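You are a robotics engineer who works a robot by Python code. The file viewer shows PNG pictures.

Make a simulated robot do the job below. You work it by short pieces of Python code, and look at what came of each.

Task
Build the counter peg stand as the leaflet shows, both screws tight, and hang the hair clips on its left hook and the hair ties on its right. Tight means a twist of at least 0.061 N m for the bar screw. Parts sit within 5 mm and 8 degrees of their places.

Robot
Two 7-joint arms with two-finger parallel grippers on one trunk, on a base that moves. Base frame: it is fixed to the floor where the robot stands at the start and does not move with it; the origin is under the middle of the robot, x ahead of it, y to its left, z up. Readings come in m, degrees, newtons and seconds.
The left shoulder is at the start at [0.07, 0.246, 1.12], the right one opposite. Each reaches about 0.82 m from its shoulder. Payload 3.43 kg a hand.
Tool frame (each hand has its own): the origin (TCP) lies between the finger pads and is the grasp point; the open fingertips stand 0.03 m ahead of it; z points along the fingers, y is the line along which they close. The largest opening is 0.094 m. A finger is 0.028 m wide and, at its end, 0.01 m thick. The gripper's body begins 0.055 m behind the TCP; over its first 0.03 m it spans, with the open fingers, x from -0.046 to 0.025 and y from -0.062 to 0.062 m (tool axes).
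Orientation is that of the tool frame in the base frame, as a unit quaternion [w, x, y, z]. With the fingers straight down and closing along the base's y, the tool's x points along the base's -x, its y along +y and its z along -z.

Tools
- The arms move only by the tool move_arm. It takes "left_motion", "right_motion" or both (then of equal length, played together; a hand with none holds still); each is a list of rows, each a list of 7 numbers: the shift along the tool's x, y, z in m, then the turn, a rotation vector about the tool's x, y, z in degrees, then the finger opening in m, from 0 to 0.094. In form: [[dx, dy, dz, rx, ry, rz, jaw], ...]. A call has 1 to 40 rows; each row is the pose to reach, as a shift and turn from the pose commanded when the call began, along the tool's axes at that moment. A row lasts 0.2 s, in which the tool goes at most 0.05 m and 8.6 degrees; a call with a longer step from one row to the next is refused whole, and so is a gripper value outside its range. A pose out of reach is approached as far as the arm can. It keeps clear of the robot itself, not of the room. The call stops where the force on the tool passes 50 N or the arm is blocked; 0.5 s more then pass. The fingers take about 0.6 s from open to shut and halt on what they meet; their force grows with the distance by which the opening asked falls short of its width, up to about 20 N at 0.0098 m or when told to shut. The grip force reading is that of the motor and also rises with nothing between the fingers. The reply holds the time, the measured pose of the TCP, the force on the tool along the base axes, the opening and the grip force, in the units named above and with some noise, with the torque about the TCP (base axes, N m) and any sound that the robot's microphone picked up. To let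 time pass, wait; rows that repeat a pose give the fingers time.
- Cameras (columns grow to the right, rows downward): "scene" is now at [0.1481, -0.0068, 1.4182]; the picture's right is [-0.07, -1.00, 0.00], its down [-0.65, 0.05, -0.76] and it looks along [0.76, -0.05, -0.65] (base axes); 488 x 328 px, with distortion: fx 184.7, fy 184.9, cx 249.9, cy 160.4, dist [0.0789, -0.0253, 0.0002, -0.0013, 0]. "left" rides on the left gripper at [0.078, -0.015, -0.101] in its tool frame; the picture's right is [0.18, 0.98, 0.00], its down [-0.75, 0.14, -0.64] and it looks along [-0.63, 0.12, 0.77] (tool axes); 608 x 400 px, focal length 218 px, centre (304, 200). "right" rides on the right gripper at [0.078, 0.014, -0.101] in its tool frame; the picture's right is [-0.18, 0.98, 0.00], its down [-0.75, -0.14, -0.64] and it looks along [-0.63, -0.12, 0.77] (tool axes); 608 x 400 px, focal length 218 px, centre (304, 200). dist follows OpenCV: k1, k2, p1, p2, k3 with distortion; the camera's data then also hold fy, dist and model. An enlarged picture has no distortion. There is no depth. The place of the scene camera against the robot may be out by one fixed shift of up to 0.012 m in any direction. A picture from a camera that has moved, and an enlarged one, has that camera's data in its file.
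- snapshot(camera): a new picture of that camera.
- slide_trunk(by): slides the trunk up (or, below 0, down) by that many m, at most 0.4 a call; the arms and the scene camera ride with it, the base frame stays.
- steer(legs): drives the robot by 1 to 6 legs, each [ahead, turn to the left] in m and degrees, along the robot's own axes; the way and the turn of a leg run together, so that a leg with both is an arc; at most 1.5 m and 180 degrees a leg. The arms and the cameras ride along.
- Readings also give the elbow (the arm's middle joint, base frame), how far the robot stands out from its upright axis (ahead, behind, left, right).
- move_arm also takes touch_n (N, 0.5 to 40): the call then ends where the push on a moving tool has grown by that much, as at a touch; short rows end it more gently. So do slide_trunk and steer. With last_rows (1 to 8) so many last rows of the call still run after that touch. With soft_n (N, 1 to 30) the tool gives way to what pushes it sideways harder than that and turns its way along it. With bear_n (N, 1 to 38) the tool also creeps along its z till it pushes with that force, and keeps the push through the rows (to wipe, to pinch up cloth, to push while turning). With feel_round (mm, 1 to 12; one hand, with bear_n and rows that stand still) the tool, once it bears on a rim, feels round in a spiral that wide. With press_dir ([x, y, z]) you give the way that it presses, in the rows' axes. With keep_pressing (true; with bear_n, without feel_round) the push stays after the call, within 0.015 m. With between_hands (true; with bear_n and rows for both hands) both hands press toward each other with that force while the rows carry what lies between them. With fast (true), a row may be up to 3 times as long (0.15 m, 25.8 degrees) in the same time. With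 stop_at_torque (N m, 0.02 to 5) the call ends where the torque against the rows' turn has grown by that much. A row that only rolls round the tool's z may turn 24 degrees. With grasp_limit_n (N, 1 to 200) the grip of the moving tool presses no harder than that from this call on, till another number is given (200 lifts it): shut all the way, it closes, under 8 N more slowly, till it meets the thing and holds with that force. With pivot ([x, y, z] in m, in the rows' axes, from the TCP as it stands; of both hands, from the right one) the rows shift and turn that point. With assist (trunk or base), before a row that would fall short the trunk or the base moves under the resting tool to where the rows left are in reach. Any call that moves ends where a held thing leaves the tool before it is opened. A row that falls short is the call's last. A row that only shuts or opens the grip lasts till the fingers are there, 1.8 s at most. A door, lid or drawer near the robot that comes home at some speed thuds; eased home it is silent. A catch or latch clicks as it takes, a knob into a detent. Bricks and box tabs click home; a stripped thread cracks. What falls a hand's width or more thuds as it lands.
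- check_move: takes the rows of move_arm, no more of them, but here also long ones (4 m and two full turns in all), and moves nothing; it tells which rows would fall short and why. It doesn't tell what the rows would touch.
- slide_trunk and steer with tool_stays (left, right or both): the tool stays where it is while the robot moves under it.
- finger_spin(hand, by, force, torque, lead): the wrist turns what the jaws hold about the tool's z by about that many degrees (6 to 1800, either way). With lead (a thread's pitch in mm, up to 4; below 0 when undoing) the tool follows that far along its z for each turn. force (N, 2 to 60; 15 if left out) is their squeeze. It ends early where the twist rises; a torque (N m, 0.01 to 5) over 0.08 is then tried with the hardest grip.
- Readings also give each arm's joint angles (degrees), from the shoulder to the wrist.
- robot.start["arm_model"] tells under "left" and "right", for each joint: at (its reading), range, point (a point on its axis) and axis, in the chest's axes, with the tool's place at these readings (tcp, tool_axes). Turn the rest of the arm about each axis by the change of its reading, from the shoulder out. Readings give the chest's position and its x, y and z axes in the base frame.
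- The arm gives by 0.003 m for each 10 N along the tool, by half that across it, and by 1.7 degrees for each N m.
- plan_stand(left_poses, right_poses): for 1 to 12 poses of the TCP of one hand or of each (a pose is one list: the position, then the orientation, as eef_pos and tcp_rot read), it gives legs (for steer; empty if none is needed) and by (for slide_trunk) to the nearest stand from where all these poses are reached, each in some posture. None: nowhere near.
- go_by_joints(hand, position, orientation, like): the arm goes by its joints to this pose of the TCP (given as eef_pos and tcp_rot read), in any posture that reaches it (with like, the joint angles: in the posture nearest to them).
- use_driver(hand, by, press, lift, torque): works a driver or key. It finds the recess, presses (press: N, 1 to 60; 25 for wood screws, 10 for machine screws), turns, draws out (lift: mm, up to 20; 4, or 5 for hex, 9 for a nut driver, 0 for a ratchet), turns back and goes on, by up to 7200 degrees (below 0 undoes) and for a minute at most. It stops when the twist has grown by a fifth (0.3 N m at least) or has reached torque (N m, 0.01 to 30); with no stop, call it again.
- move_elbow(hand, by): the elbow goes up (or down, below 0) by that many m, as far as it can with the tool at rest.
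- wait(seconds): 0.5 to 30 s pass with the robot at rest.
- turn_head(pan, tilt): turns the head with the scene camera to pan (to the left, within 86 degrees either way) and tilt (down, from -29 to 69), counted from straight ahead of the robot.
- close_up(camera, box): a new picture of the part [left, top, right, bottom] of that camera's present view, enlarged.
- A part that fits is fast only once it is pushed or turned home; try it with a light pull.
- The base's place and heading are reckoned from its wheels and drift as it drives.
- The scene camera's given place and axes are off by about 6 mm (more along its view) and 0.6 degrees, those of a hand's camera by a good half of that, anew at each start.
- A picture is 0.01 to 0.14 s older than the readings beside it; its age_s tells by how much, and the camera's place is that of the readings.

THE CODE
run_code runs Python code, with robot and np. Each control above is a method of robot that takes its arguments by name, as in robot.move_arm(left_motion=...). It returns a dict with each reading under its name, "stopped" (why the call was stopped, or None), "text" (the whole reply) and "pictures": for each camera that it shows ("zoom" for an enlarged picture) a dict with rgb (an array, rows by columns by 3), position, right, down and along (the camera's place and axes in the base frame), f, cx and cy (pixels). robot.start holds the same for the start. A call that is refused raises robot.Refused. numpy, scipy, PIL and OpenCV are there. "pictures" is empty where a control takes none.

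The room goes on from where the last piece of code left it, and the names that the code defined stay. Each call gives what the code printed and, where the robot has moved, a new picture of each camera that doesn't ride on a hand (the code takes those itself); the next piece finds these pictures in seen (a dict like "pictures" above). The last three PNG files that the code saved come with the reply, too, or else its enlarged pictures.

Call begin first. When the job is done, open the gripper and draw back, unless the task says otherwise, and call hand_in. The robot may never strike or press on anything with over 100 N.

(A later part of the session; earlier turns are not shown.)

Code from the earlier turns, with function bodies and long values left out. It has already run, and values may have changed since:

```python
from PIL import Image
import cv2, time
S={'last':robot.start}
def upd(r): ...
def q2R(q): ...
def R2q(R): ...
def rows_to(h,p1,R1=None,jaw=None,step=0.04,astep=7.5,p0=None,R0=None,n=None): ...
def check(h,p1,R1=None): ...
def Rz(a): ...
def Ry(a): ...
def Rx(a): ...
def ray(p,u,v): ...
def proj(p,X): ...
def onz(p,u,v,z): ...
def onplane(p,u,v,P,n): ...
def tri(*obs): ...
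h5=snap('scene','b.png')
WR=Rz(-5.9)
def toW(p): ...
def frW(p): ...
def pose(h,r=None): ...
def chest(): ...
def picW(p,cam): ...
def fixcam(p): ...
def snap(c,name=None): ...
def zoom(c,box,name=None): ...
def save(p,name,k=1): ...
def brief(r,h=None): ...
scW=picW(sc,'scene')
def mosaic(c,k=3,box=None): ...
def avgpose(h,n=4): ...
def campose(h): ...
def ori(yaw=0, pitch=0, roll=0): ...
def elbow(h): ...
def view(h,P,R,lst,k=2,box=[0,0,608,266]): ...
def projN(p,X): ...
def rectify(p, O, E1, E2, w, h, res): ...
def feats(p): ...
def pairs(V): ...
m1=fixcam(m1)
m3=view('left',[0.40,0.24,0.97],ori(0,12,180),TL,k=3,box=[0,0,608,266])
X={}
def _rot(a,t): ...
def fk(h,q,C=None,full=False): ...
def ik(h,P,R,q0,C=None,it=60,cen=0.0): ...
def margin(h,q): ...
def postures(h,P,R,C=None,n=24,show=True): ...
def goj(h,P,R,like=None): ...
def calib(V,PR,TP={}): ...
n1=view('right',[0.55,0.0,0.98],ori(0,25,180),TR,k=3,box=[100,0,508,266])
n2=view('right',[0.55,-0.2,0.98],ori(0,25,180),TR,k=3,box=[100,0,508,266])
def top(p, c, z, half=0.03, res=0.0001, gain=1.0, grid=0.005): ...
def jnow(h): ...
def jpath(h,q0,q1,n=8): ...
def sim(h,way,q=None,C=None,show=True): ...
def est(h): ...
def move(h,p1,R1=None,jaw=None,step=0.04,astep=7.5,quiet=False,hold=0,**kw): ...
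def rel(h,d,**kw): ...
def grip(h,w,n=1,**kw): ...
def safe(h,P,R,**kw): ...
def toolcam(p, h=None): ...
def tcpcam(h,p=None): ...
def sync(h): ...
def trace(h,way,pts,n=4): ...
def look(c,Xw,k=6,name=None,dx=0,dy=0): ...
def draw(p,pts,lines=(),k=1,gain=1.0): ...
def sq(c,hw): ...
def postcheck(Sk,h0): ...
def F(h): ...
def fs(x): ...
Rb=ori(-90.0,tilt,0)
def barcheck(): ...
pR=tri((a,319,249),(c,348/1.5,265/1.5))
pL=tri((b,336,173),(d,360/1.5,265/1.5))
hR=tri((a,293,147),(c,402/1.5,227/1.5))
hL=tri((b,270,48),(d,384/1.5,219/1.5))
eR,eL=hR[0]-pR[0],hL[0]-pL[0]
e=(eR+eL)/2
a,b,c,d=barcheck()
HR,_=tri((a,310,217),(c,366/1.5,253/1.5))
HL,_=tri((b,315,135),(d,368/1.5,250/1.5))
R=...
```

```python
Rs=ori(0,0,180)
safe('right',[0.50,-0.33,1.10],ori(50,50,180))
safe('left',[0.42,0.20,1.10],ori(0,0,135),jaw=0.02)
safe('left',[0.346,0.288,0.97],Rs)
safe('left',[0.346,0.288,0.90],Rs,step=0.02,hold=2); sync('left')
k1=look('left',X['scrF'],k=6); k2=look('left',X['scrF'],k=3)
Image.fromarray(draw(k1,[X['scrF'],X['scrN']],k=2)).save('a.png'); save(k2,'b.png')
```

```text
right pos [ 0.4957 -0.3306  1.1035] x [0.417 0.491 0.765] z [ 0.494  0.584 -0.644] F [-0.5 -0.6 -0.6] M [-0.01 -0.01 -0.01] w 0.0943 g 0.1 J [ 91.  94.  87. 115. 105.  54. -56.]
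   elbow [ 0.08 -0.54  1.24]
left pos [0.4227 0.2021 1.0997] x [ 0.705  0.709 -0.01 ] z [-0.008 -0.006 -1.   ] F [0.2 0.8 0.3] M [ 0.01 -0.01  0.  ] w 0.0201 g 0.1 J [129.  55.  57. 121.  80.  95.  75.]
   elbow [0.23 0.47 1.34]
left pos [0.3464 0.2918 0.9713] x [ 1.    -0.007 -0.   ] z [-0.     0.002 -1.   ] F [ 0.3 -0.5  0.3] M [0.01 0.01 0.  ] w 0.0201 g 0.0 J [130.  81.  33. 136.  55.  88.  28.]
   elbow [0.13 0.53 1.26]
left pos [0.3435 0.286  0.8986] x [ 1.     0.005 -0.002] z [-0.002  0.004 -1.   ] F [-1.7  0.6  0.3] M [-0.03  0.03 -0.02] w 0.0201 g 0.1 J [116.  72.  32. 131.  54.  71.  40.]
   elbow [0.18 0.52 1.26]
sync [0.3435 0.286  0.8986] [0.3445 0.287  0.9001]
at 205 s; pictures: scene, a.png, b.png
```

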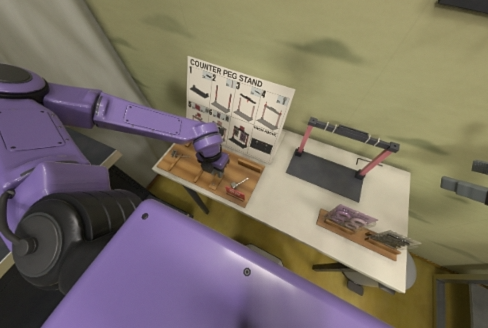

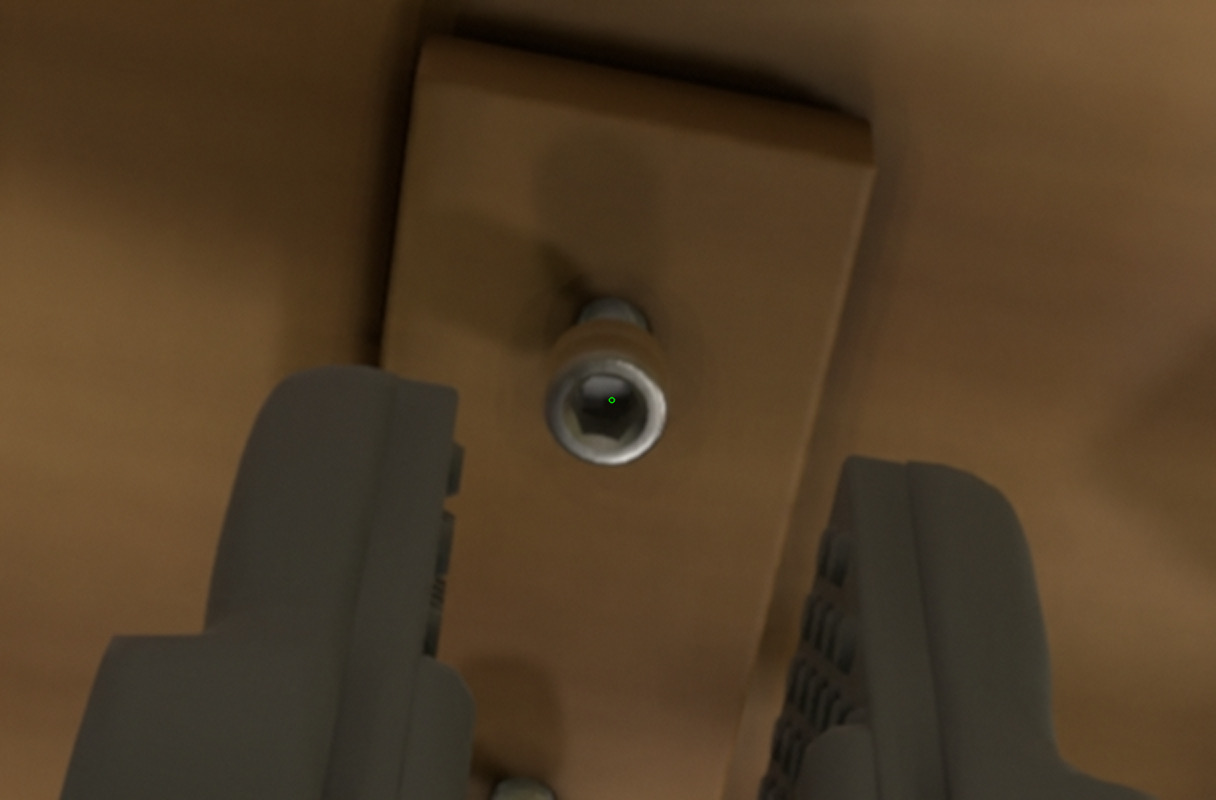

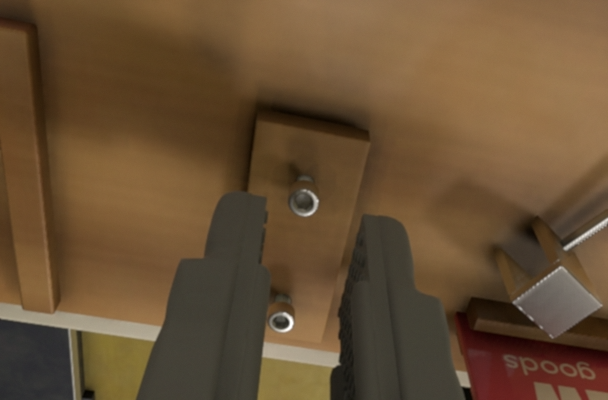

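```python
print(tri((k1,303,206),(m1,707,239),(m3,743,549)), tri((k2,281,322),(m1,705,107),(m3,737,634)))
print('block',tri((k1,210,34),(m1,752,280),(m3,712,502)),tri((k1,436,82),(m1,675,267),(m3,787,513)))
o,d=ray(k1,305,149.5)
print('shank foot',onplane(k1,305,149.5,[0.3459+0.0025,0,0],np.array([1.,0,0])),'head bottom',onplane(k1,305,160,[0.3459+0.0042,0,0],np.array([1.,0,0])))
print('dia',np.linalg.norm(onz(k1,273,203,0.845)-onz(k1,333,210,0.845)))
tc=toolcam(k1); P,R=est('left'); print('in tool',onz(tc,303,206,P[2]-0.845))
```

```text
(array([0.3457, 0.2883, 0.845 ]), array([0.4, 0.3, 0.6])) (array([0.3056, 0.2885, 0.8453]), array([0.6, 0.6, 0.7]))
block (array([0.3602, 0.3033, 0.8337]), array([0.8, 0.2, 0.7])) (array([0.3605, 0.2735, 0.8352]), array([0.4, 0.3, 0.2]))
shank foot [0.3484 0.289  0.8352] head bottom [0.3501 0.2891 0.8418]
dia 0.007869776783980601
in tool [ 0.0013 -0.0015  0.0543]
at 205 s; pictures: none, as the robot has not moved
```

```python
move('left',[0.3457,0.2883,0.878],Rs,step=0.008,hold=1); sync('left')
r=rel('left',[0,0,-0.018],step=0.001,touch_n=2.5); P,R=sync('left')
rel('left',[0,0,0.0045],step=0.002,hold=1); sync('left')
def tzoom(h,pt,k=6):
    tc=toolcam({'f':218.,'cx':304.,'cy':200.,'cam':h}); uv=proj(tc,pt); w,hh=608/k,400/k
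    x=min(max(0,uv[0]-w/2),608-w); y=min(max(0,uv[1]-hh/2),400-hh)
    p=zoom(h,[x,y,x+w,y+hh]); return p,toolcam(p)
def circ(c,r,n=24): 
    pts=[np.array(c)+[r*np.cos(t),r*np.sin(t),0] for t in np.linspace(0,2*np.pi,n+1)]; return list(zip(pts[:-1],pts[1:]))
k1,tc=tzoom('left',[0,0,0.028])
Image.fromarray(draw(tc,[[0,0,0.0245]],circ([0,0,0.0245],0.0045),k=2,gain=1.8)).save('a.png')
```

```text
left pos [0.3469 0.2878 0.8772] x [1.    0.003 0.   ] z [ 0.    -0.006 -1.   ] F [ 0.6  0.4 -0.1] M [ 0.02 -0.03  0.02] w 0.0201 g 0.2 J [112.  70.  32. 128.  53.  66.  42.]
sync [0.3469 0.2878 0.8772] [0.3477 0.2877 0.8785]
left pos [0.3464 0.2892 0.8668] x [1.    0.003 0.   ] z [ 0.    -0.004 -1.   ] F [-0.1 -0.1 -0.6] M [0.   0.05 0.03] w 0.0201 g 0.2 J [110.  68.  32. 127.  53.  64.  44.]
STOPPED: stopped in row 16 (left hand): the force on the tool changed by as much as was asked; the commanded pose now lies on the row's line, as far along as the tool got
  > stopped in row 16 (left hand): the force on the tool changed by as much as was asked; the commanded pose now lies on the row's line, as far along as the tool got
sync [0.3464 0.2892 0.8668] [0.3467 0.2887 0.8671]
left pos [0.3458 0.2875 0.8697] x [1.    0.001 0.   ] z [ 0.    -0.004 -1.   ] F [ 0.   0.  -0.1] M [-0.02 -0.    0.  ] w 0.0201 g 0.0 J [110.  69.  32. 128.  53.  65.  44.]
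sync [0.3458 0.2875 0.8697] [0.3451 0.2872 0.8712]
at 211 s; pictures: scene, a.png
```

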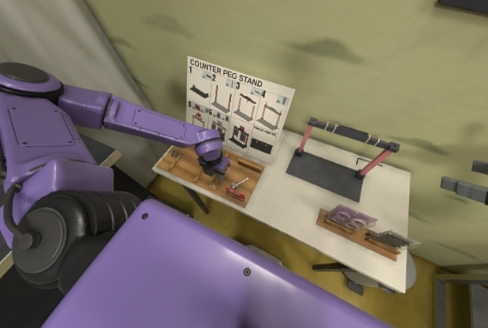

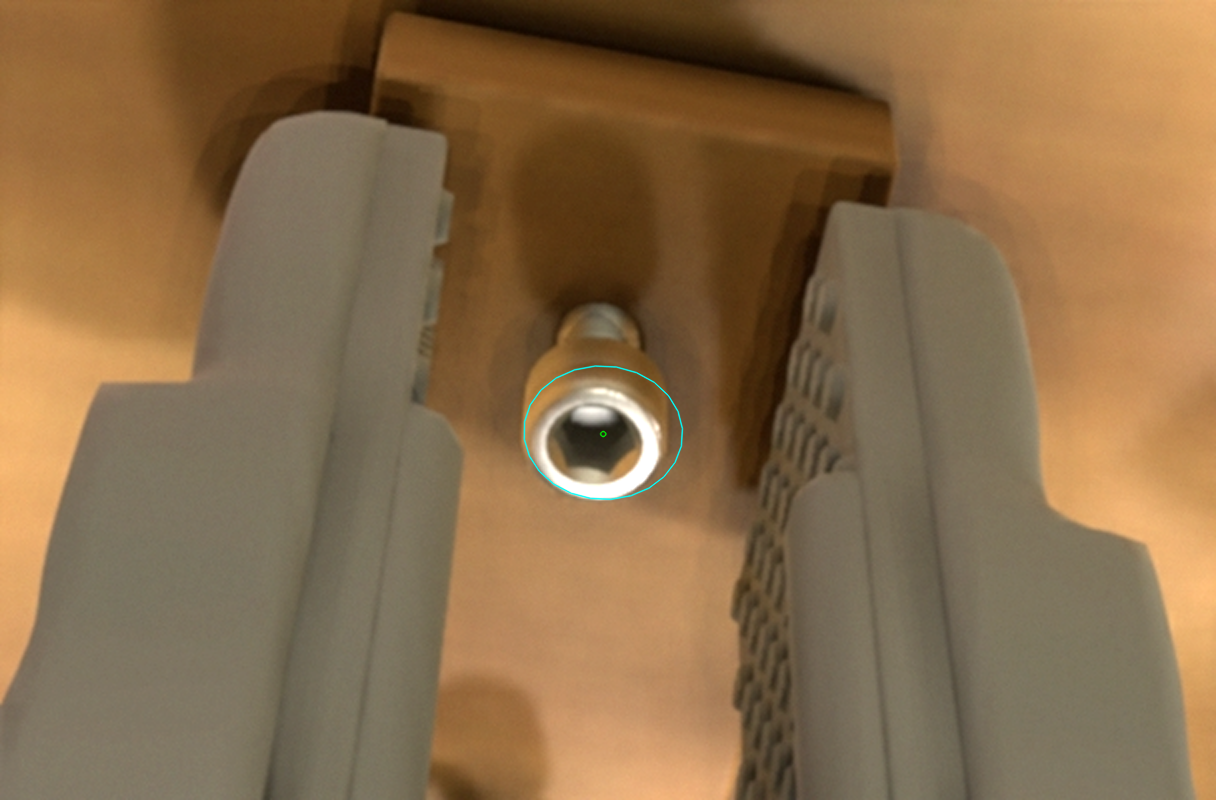

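```python
rel('left',[-0.0003,0.0003,-0.0003],quiet=True)
grip('left',0.0)
k1,tc1=tzoom('left',[0,0,0.028])
r=rel('left',[0,0,0.012],step=0.002)
r=rel('left',[0,0,0.05],step=0.02)
k2,tc2=tzoom('left',[0,0,0.028])
Image.fromarray(np.hstack([draw(t,[[0,0,0.0245],[0,0,0.0415]],circ([0,0,0.0245],0.0045),gain=1.8) for t in [tc1,tc2]])).save('a.png')
```

```text
left pos [0.3464 0.2894 0.8708] x [1.    0.001 0.008] z [ 0.008  0.    -1.   ] F [0.1 0.  0.3] M [ 0.01  0.06 -0.02] w 0.0074 g 19.8 J [111.  69.  32. 128.  52.  65.  44.]
left pos [0.3458 0.2882 0.8822] x [1.    0.001 0.006] z [ 0.006 -0.002 -1.   ] F [-1.1  0.3  0.2] M [-0.02  0.01  0.02] w 0.0074 g 20.7 J [113.  71.  32. 129.  52.  67.  42.]
left pos [0.3461 0.2876 0.9336] x [1.    0.001 0.006] z [ 0.006 -0.002 -1.   ] F [ 0.3  0.  -1. ] M [ 0.03  0.02 -0.01] w 0.0074 g 20.2 J [124.  76.  31. 134.  54.  78.  35.]
at 215 s; pictures: scene, a.png
```

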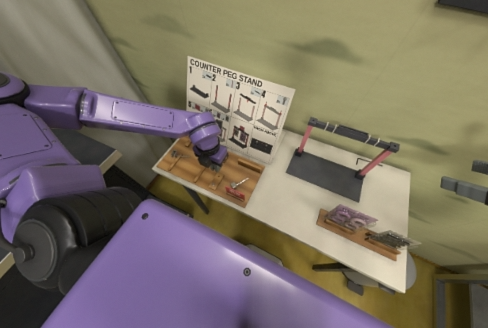

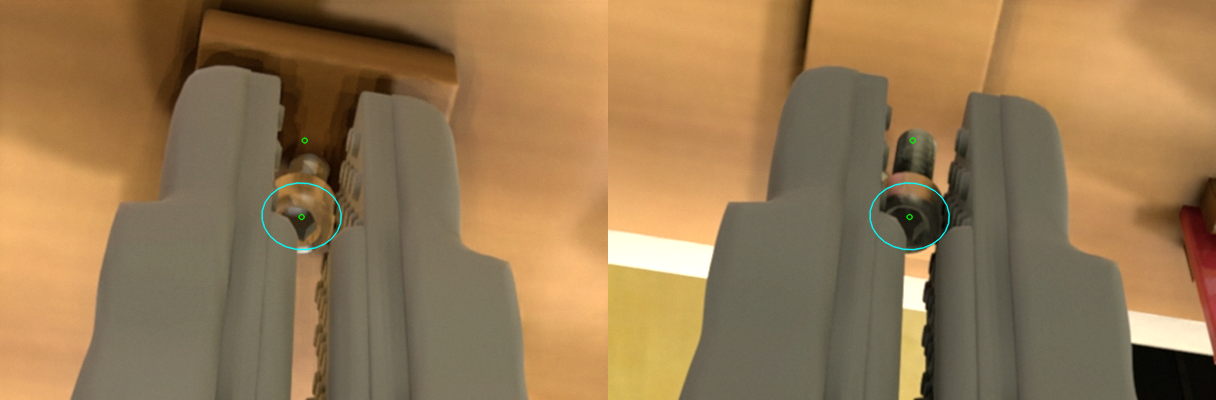

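```python
r=upd(robot.turn_head(pan=-15,tilt=25)); w1=snap('scene'); save(w1,'a.png',2)
h5W=picW(h5,'scene'); save(h5W,'b.png',2); scW=fixcam(scW); save(scW,'c.png',2)
print('table back edge',onz(n2,1088,8,0.821),onz(n2,0,255,0.821),onz(n1,0,246,0.821))
```

```text
table back edge [ 0.6905 -0.3807  0.821 ] [0.6933 0.0435 0.821 ] [0.6947 0.2474 0.821 ]
at 216 s; pictures: scene, a.png, b.png, c.png
```

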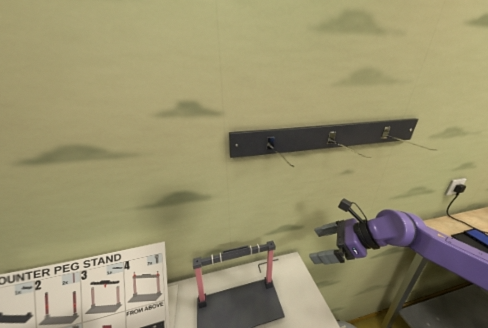

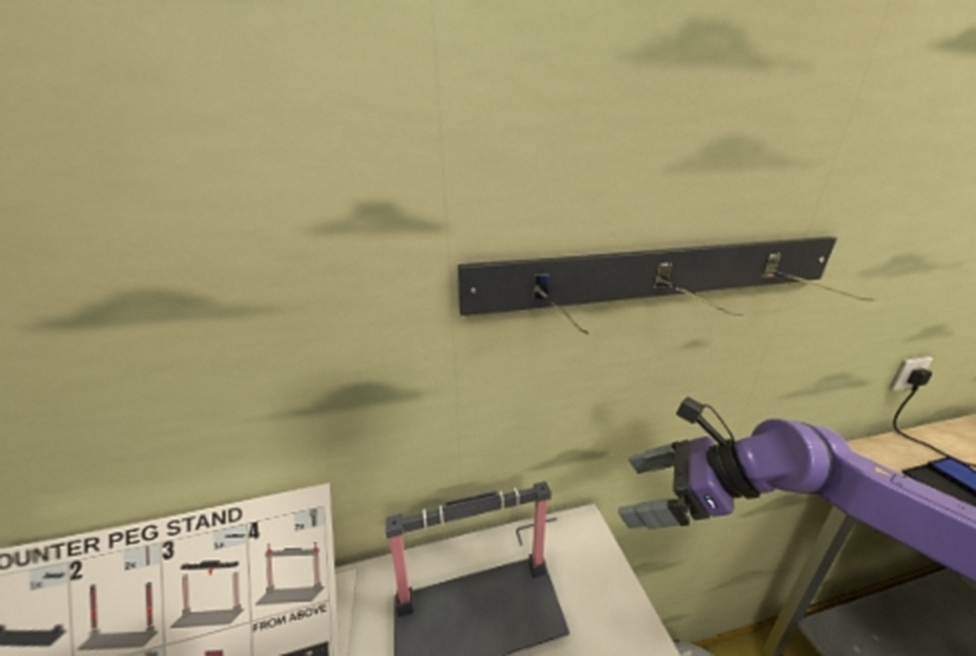

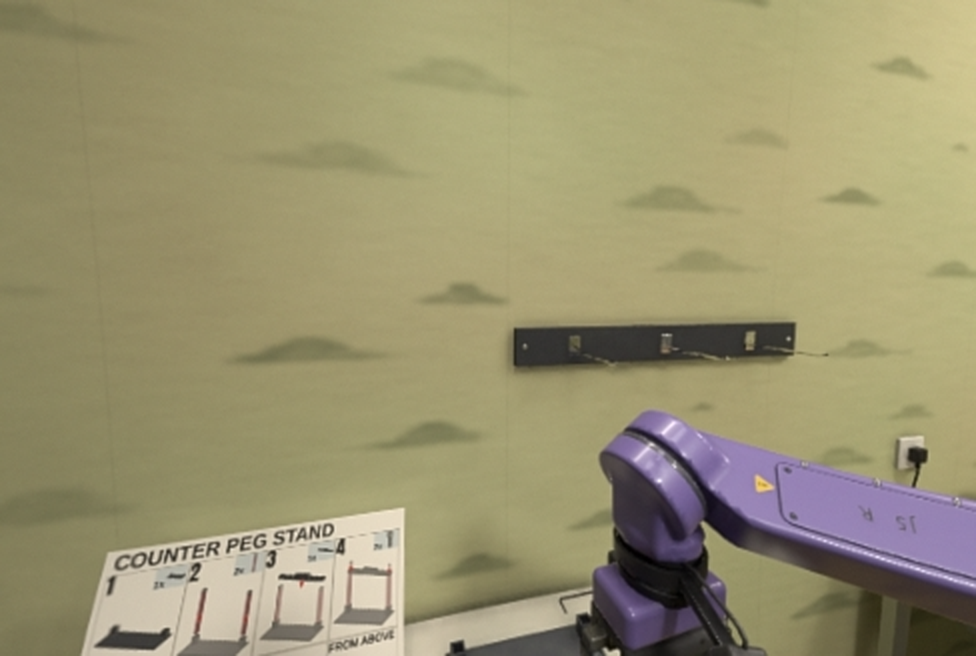

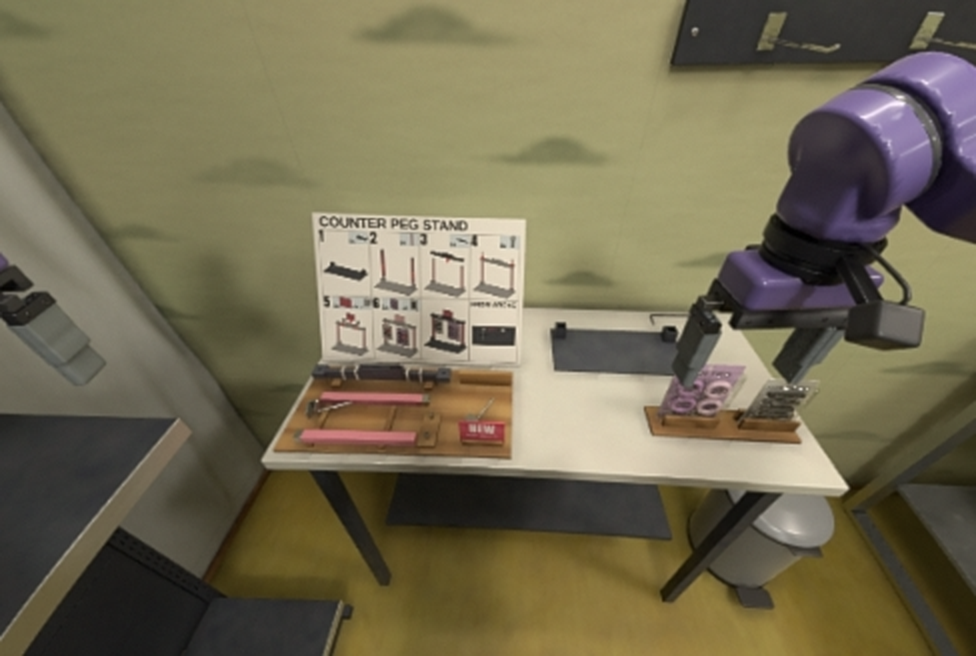

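```python
print('rail BL',tri((w1,461/2,315/2),(h5W,515/2,365/2),(scW,672/2,66/2)))
print('peg1 root',tri((w1,543/2,290/2),(h5W,582/2,354/2),(scW,778/2,42/2)))
print('peg1 tip',tri((w1,587/2,331/2),(h5W,616/2,363/2),(scW,838/2,48/2)))
print('peg2 tip',tri((w1,742/2,314/2),(h5W,730/2,357/2)))
print('cloud',tri((w1,372/2,384/2),(h5W,438/2,423/2),(scW,556/2,138/2)))
```

```text
rail BL (array([ 0.6918, -0.0948,  1.3217]), array([2.2, 2.4, 3.1]))
peg1 root (array([ 0.6855, -0.2355,  1.3471]), array([11. ,  7. ,  4.4]))
peg1 tip (array([ 0.5328, -0.2274,  1.3534]), array([2.8, 0.5, 2.4]))
peg2 tip (array([ 0.5244, -0.4443,  1.3567]), array([2.8, 2.8]))
cloud (array([0.7251, 0.0624, 1.204 ]), array([ 7.6,  3.8, 10.4]))
at 216 s; pictures: none, as the robot has not moved
```

```python
q5=[158.1,57.5,50.3,115.1,87.1,119.2,-172.5]
C5=(toW([0.0004,-0.0008,1.119]),WR.T)
P5,R5,pts5,ax5=fk('right',q5,C5,True); print(P5,pts5[5],ax5[5],ax5[4],h5W['position'])
for u,v in [(655,411),(600,455),(625,425),(700,432),(612,520)]:
    o,d=ray(h5W,u/2,v/2); t=(pts5[5]-o)@d; print(u,v,o+d*t-pts5[5],np.linalg.norm(o+d*t-pts5[5]))
im=draw(h5W,[pts5[5],pts5[5]+0.05*ax5[5],pts5[5]-0.05*ax5[5],pts5[6],pts5[4]],[(pts5[5]-0.08*ax5[5],pts5[5]+0.08*ax5[5]),(pts5[5],pts5[4]),(pts5[5],P5)],k=3)
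Image.fromarray(im[500:,750:]).save('a.png')
z1=look('scene',[0.6,-0.23,1.35],k=5); save(z1,'b.png',2)
```

```text
[ 0.2215 -0.081   1.1418] [ 0.2211 -0.0813  1.3318] [-0.1929  0.8446 -0.4994] [0.5921 0.7972 0.1181] [-0.0269  0.1176  1.4789]
655 411 [ 0.0166 -0.0013  0.0459] 0.04885061787103158
600 455 [0.0277 0.042  0.0076] 0.05087843309542715
625 425 [0.0264 0.0198 0.0321] 0.045999175479488674
700 432 [-0.0063 -0.0244  0.0352] 0.043317494202145146
612 520 [ 0.0038  0.0446 -0.0329] 0.05557687015297653
at 216 s; pictures: a.png, b.png
```

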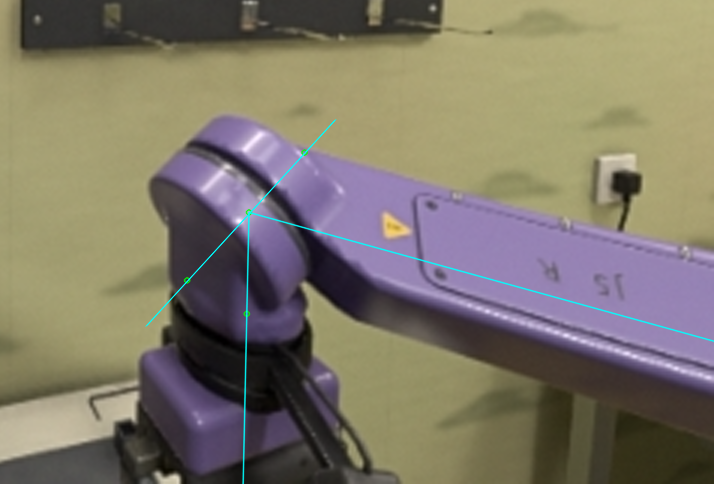

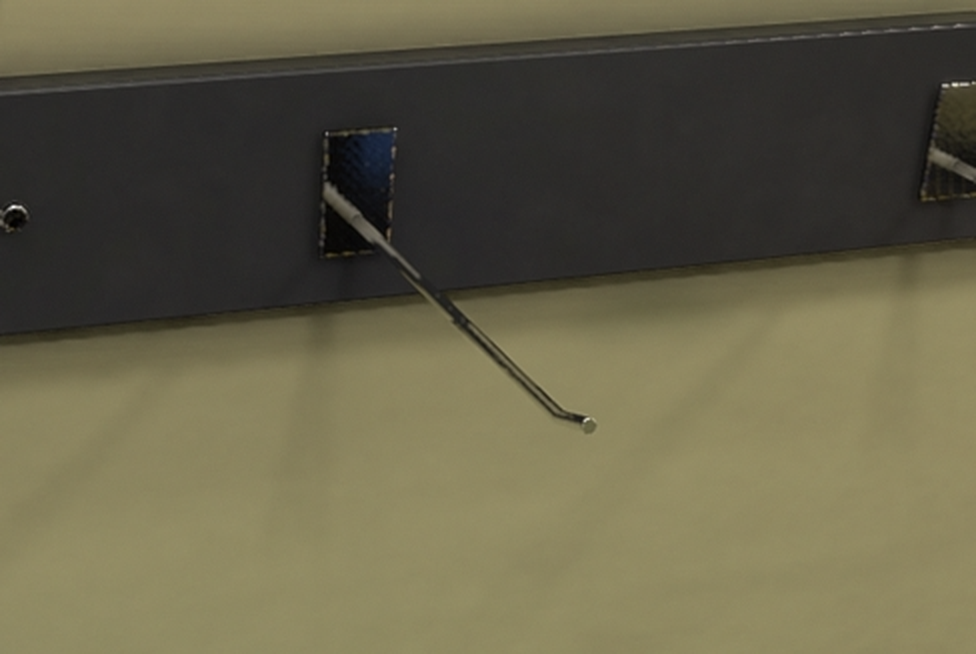

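```python
r=upd(robot.turn_head(pan=25,tilt=60))
tip_t=np.array([0,0.0003,0.0415])
Rs=ori(-90,0,0)
safe('left',[0.40,0.22,1.05],ori(-135,0,0))
safe('left',[0.52,0.06,1.10],Rs)
safe('left',HL+[0,0,0.055],Rs,step=0.02,hold=2); sync('left')
safe('right',[0.47,-0.13,1.06],ori(55,70,180),hold=2)
safe('left',HL+[0,0,0.0455],Rs,step=0.004,hold=1); P,R=sync('left')
def screwlook(h,H,other=True):
    P,R=est(h); o='right' if h=='left' else 'left'
    k,tc=tzoom(h,[0,0,0.04]); ims=[draw(k,[H],gain=1.8,k=1)]; out=[k,tc]
    if other:
        b=look(o,H+[0,0,0.004],k=6); ims.append(draw(b,[H],gain=1.6)); out.append(b)
    c=look('scene',H+[0,0,0.004],k=6); out.append(c)
    Image.fromarray(cv2.resize(np.hstack(ims),None,fx=1.5,fy=1.5,interpolation=cv2.INTER_CUBIC)).save('a.png')
    u=proj(c,H); x0,y0=int(u[0])-60,int(u[1])-60; S['crop']=(x0,y0); print('scene crop',x0,y0,'x6')
    Image.fromarray(draw(c,[],k=6,gain=1.5)[y0*6:y0*6+600,x0*6:x0*6+720]).save('b.png')
    return out
k,tc,b,c=screwlook('left',HL)
```

```text
left pos [0.4    0.2172 1.0515] x [0.708 0.706 0.004] z [ 0.003  0.004 -1.   ] F [-0.  -0.5  0.1] M [0.01 0.   0.03] w 0.0074 g 20.2 J [126.  59.  52. 127.  74.  89.  79.]
   elbow [0.21 0.48 1.33]
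left pos [0.5206 0.0598 1.0989] x [ 0.002  1.    -0.004] z [-0.001 -0.004 -1.   ] F [-0.6 -0.1  0.2] M [-0.02 -0.01  0.03] w 0.0074 g 19.9 J [115.  22.  67.  88.  86.  93. 121.]
   elbow [0.33 0.33 1.35]
left pos [0.5845 0.0364 1.0911] x [-0.004  1.    -0.002] z [-0.004 -0.002 -1.   ] F [-0.1 -0.4  1. ] M [ 0.01 -0.01  0.03] w 0.0074 g 19.9 J [109.  10.  66.  66.  87.  96. 110.]
   elbow [0.35 0.27 1.32]
sync [0.5845 0.0364 1.0911] [0.5846 0.0373 1.0918]
right pos [ 0.4687 -0.1335  1.0606] x [0.195 0.283 0.939] z [ 0.533  0.773 -0.343] F [ 0.9 -0.4  0.4] M [-0.    0.01  0.01] w 0.0943 g 0.0 J [ 88.  78.  70. 130.  87.   4. -15.]
   elbow [ 0.16 -0.52  1.23]
left pos [0.5837 0.0389 1.0829] x [0.005 1.    0.004] z [ 0.004  0.004 -1.   ] F [0.3 0.5 0.4] M [-0.01 -0.04  0.  ] w 0.0074 g 20.1 J [109.  11.  66.  67.  87.  95. 111.]
   elbow [0.35 0.27 1.32]
sync [0.5837 0.0389 1.0829] [0.5849 0.0389 1.0829]
scene crop 184 108 x6
at 226 s; pictures: scene, a.png, b.png
```

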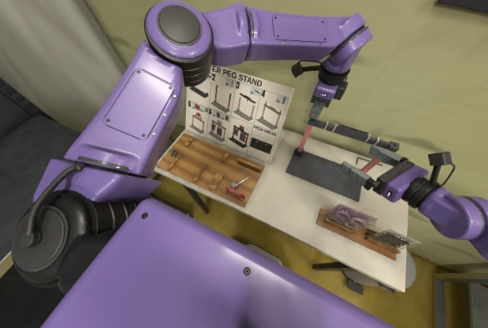

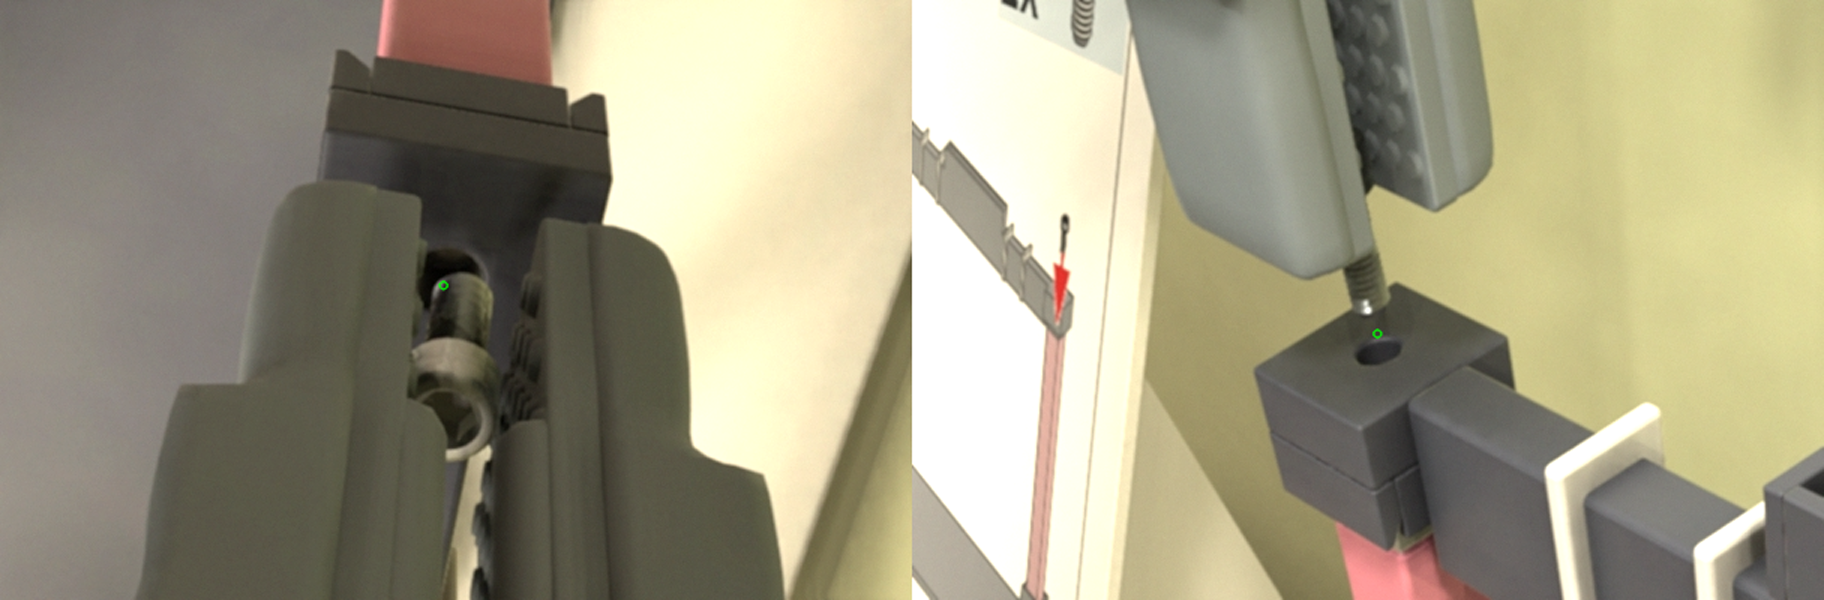

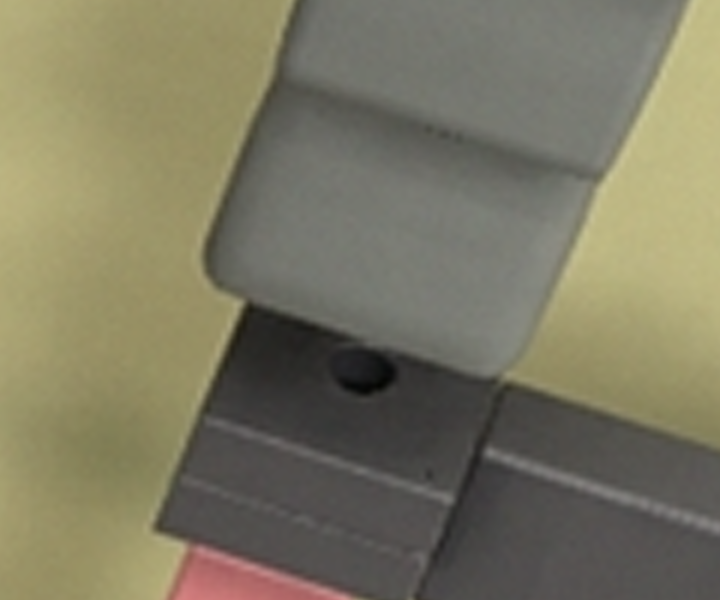

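```python
Ht=tri((k,450/1.5,279/1.5),(b,466/1.5,351/1.5)); Tt=tri((k,463/1.5,298/1.5),(b,459/1.5,303/1.5)); print(Ht,Tt,Ht[0]-Tt[0])
e=Ht[0]-Tt[0]
rel('left',[e[0],e[1],e[2]+0.0015],step=0.001,hold=2)
k,tc,b,c=screwlook('left',HL)
```

```text
(array([0.5844, 0.0369, 1.035 ]), array([0.5, 0.5])) (array([0.5854, 0.038 , 1.0399]), array([0.5, 0.5])) [-0.001  -0.0011 -0.0049]
left pos [0.5832 0.0372 1.0781] x [0.005 1.    0.004] z [ 0.004  0.004 -1.   ] F [-0.4 -0.4 -0.9] M [ 0.   -0.01 -0.01] w 0.0074 g 20.0 J [108.  10.  66.  67.  86.  94. 111.]
scene crop 184 108 x6
at 227 s; pictures: scene, a.png, b.png
```

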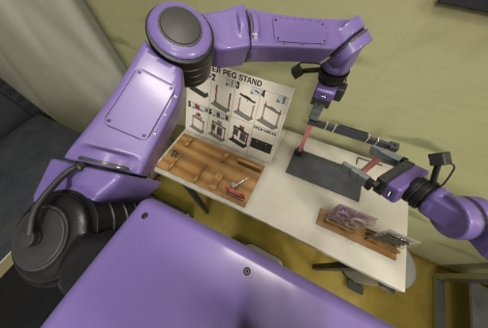

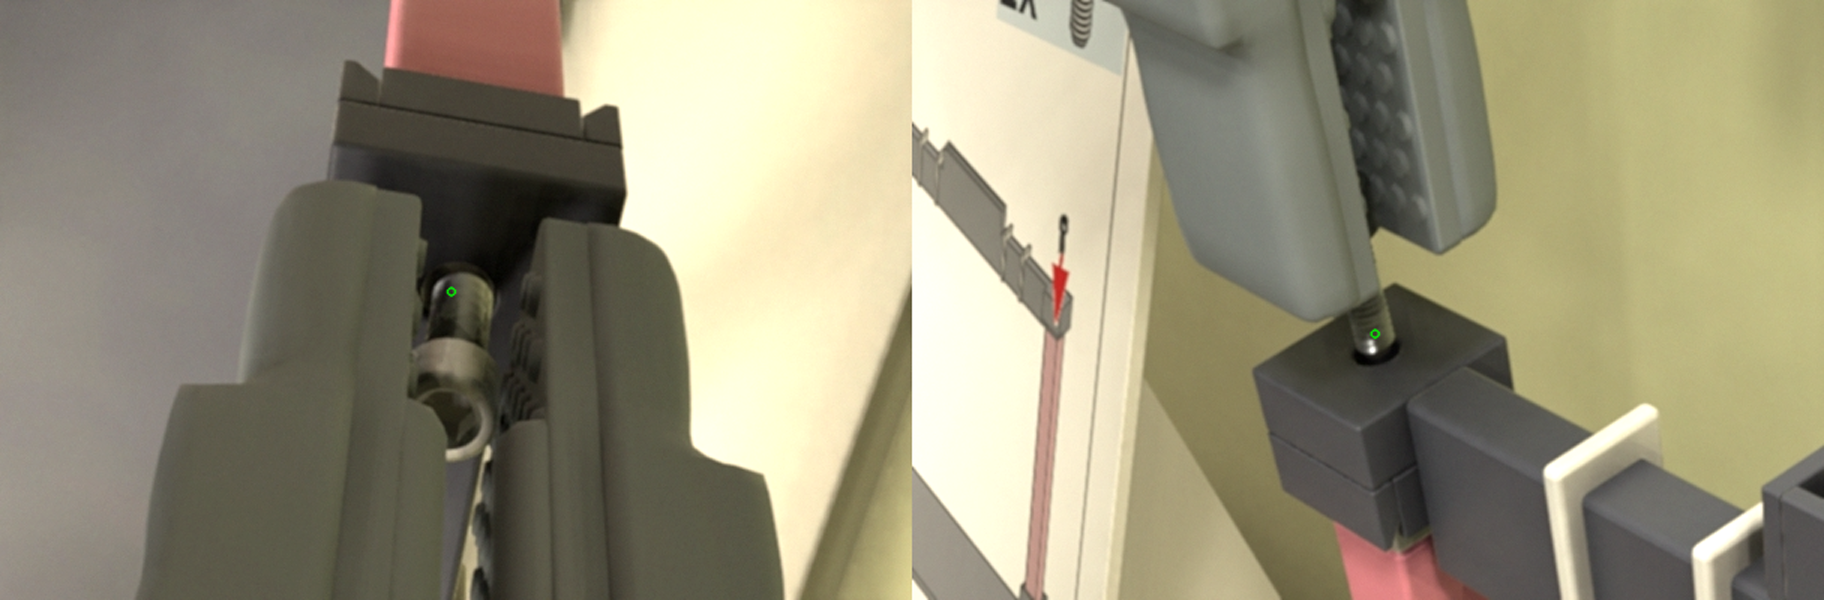

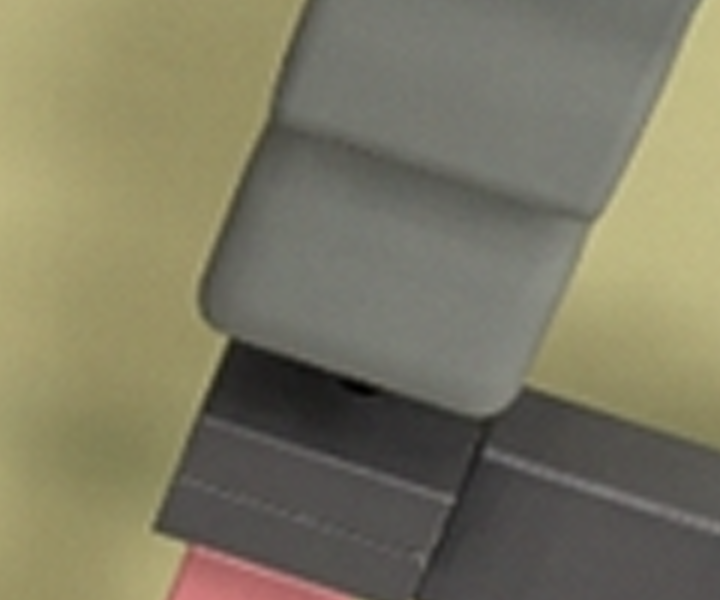

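```python
P0,_=sync('left')
r=rel('left',[0,0,-0.0125],step=0.0007,touch_n=2.5); P1,_=sync('left'); print(P1-P0)
k,tc,b,c=screwlook('left',HL)
```

```text
sync [0.5832 0.0372 1.0781] [0.5846 0.0366 1.0779]
left pos [0.5838 0.0384 1.0676] x [0.005 1.    0.003] z [ 0.003  0.003 -1.   ] F [0.3 0.  2. ] M [ 0.    0.07 -0.05] w 0.0074 g 20.0 J [107.  10.  65.  67.  86.  93. 112.]
sync [0.5838 0.0384 1.0676] [0.5851 0.0384 1.068 ]
[ 0.0006  0.0015 -0.0102]
scene crop 184 107 x6
at 231 s; pictures: scene, a.png, b.png
```

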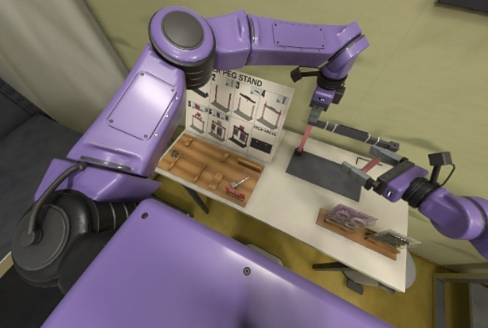

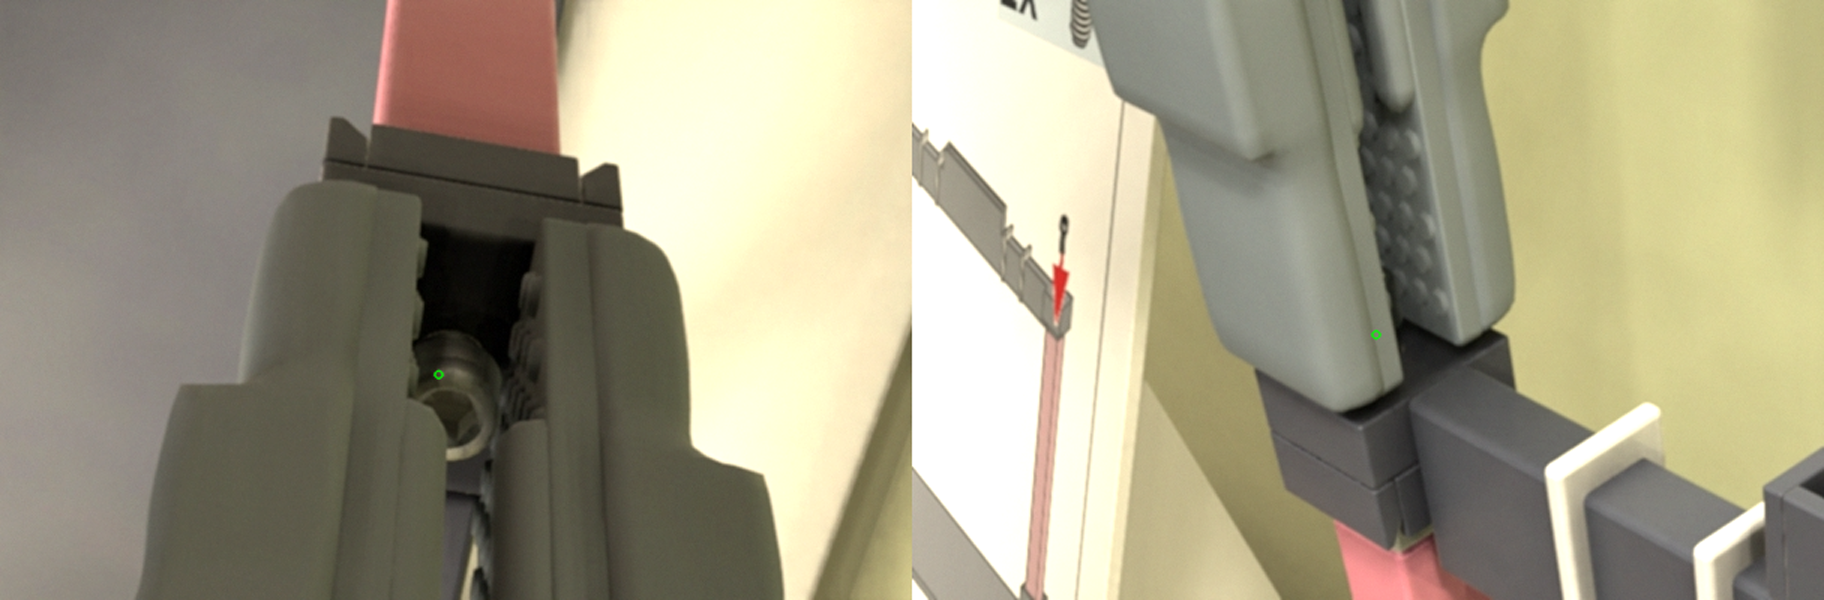

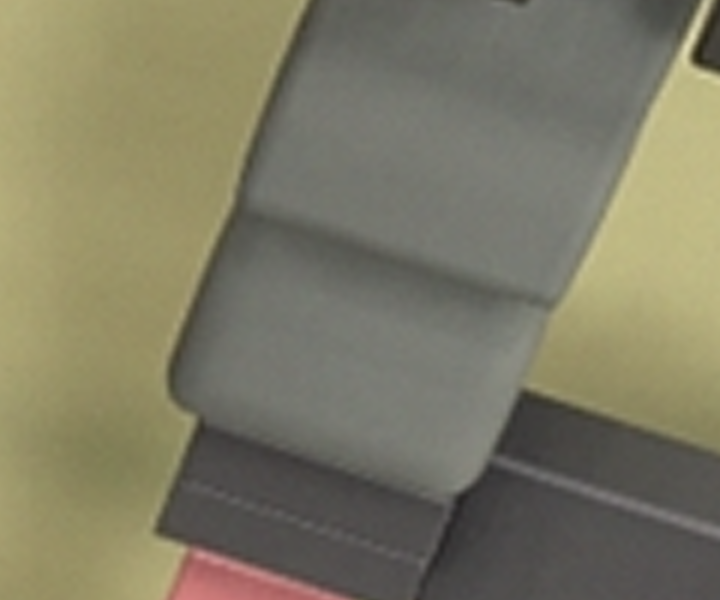

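```python
rel('left',[0,0,0.0005],quiet=True)
grip('left',0.016)
rel('left',[0,0,0.025],step=0.008,hold=1); sync('left')
k,tc,b,c=screwlook('left',HL)
```

```text
left pos [0.5841 0.0369 1.0665] x [0.005 1.    0.003] z [ 0.003  0.003 -1.   ] F [ 0.3 -0.2 -0.3] M [0.03 0.   0.04] w 0.0168 g 0.0 J [107.  10.  65.  67.  86.  93. 112.]
left pos [0.5825 0.0367 1.0907] x [0.005 1.    0.004] z [ 0.004  0.004 -1.   ] F [0.7 0.5 0.4] M [ 0.01 -0.02  0.  ] w 0.0168 g 0.1 J [110.  10.  66.  66.  87.  96. 110.]
sync [0.5825 0.0367 1.0907] [0.5842 0.0361 1.0923]
scene crop 184 107 x6
at 233 s; pictures: scene, a.png, b.png
```

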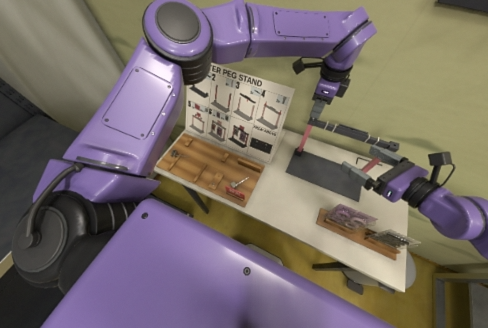

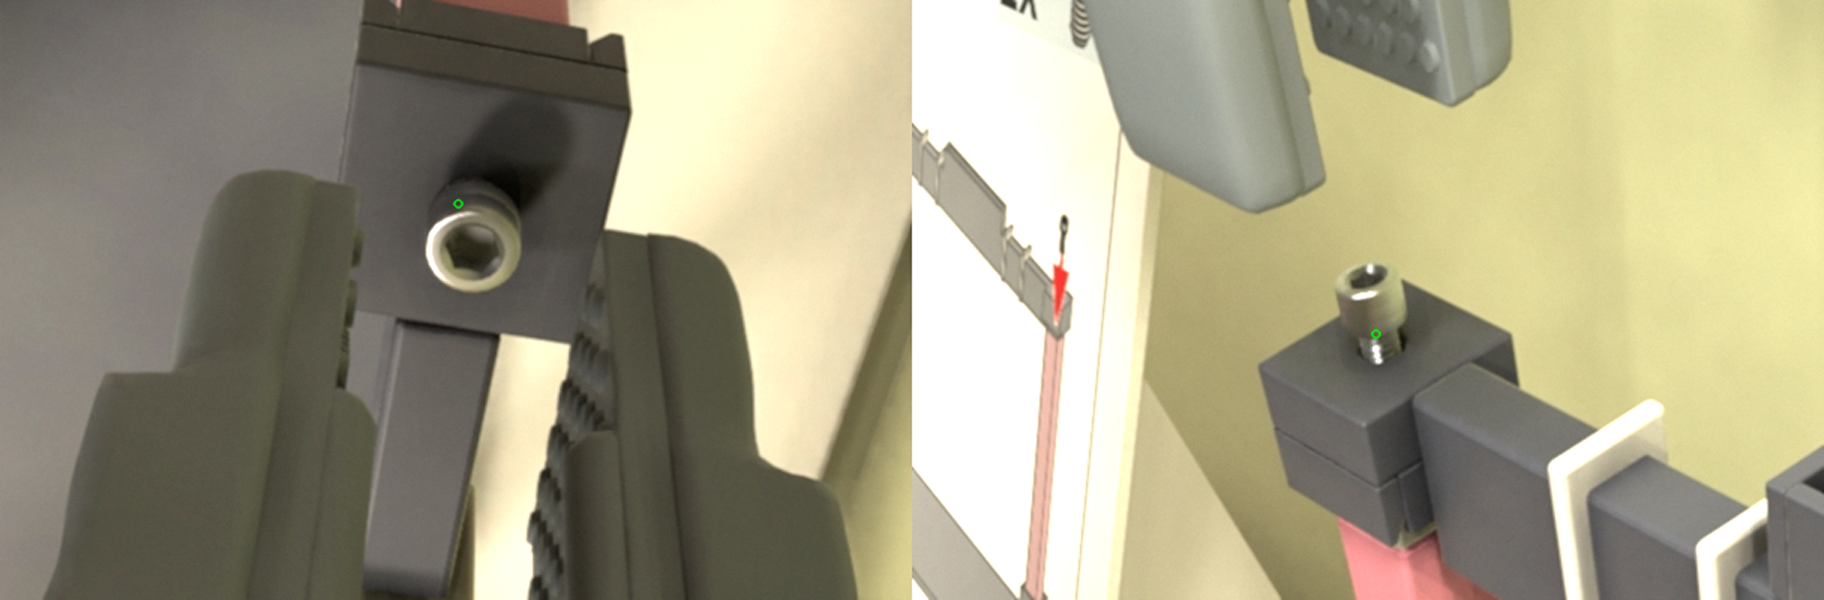

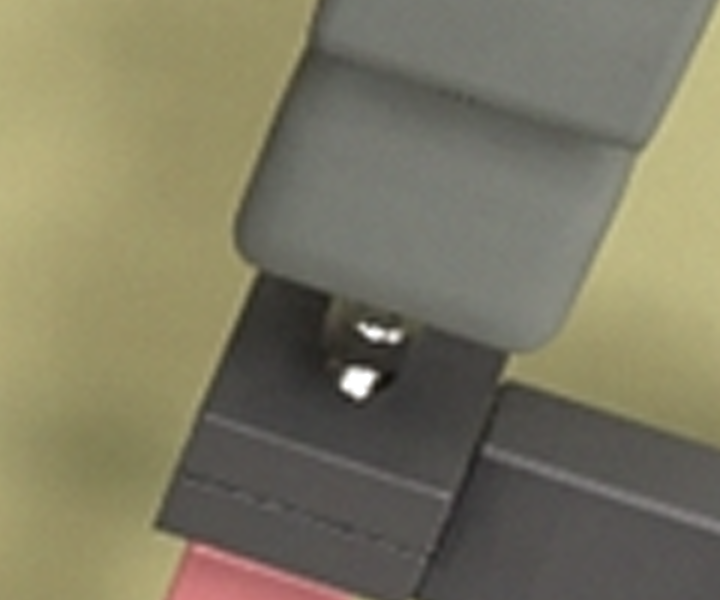

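```python
Hd,res=tri((k,474/1.5,248/1.5),(b,456/1.5,277/1.5)); print(Hd,res, onz(k,477/1.5,205/1.5,1.036))
Rr=ori(90,0,0)
sim('right',[([0.47,-0.13,1.11],ori(55,35,180)),([0.50,-0.10,1.12],ori(55,0,250)),([0.584,0.037,1.10],Rr),([0.555,-0.203,1.09],Rr)])
sim('right',[([0.47,-0.13,1.11],ori(55,35,180)),([0.50,-0.10,1.12],ori(55,0,250)),([0.584,0.037,1.10],ori(0,0,0)),([0.555,-0.203,1.09],ori(0,0,0))])
postures('right',[0.584,0.037,1.07],Rr); postures('right',[0.584,0.037,1.07],ori(45,0,0)); postures('right',[0.584,0.037,1.07],ori(0,0,0))
safe('left',[0.55,0.08,1.14],Rs)
safe('left',[0.42,0.26,1.08],Rs)
```

```text
[0.5853 0.0367 1.0434] [0.5 0.5] [0.586  0.0367 1.036 ]
[ 0.47 -0.13  1.11] [108.  64.  75. 126.  77.  61. -10.] err 0.0000 m 13 elbow [ 0.22 -0.49  1.28]
[ 0.5  -0.1   1.12] [115.  32.  71.  97.  80. 100.  45.] err 0.0000 m 19 elbow [ 0.31 -0.38  1.34]
[0.584 0.037 1.1  ] [105.  -3.  72.  51.  81. 103. 108.] err 0.0000 m 20 elbow [ 0.35 -0.2   1.3 ]
[ 0.555 -0.203  1.09 ] [113.  40.  65.  89.  78.  97. 104.] err 0.0000 m 27 elbow [ 0.29 -0.41  1.32]
[ 0.47 -0.13  1.11] [108.  64.  75. 126.  77.  61. -10.] err 0.0000 m 13 elbow [ 0.22 -0.49  1.28]
[ 0.5  -0.1   1.12] [115.  32.  71.  97.  80. 100.  45.] err 0.0000 m 19 elbow [ 0.31 -0.38  1.34]
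[0.584 0.037 1.1  ] [ 78.  -7. 124.  51.   4. 139. 172.] err 0.0303 m 0 elbow [ 0.35 -0.19  1.2 ]
[ 0.555 -0.203  1.09 ] [ 69.  36. 126.  89.  13. 145. 165.] err 0.0000 m 1 elbow [ 0.31 -0.4   1.17]
   [101.  -2.  73.  52.  79. 101. 110.] m 21 elbow [ 0.35 -0.21  1.29]
   [106.  -4.  63.  52. -31. -95. -12.] m 19 elbow [ 0.35 -0.2   1.31]
   [106.  -4.  63.  52. -31. -95.  33.] m 19 elbow [ 0.35 -0.2   1.31]
   [ 99.  -2.  76.  52.  74. 103. 155.] m 17 elbow [ 0.36 -0.21  1.28]
   [106.  -4.  64.  52. -32. -96.  78.] m 19 elbow [ 0.35 -0.2   1.31]
   [ 103.   -3.   69.   52.   84.   98. -159.] m 13 elbow [ 0.35 -0.2   1.3 ]
left pos [0.5522 0.0822 1.1405] x [-0.004  1.    -0.001] z [-0.001 -0.001 -1.   ] F [ 0.  -0.3 -0.1] M [ 0.01 -0.01 -0.01] w 0.0168 g 0.0 J [118.  21.  66.  80.  87. 100. 111.]
   elbow [0.32 0.33 1.36]
left pos [0.4155 0.2621 1.0805] x [-0.004  1.    -0.003] z [-0.003 -0.003 -1.   ] F [-0.4  0.3  0.3] M [ 0.04 -0.02  0.03] w 0.0168 g 0.0 J [130.  67.  52. 124.  72.  98. 112.]
   elbow [0.19 0.5  1.31]
at 237 s; pictures: scene
```

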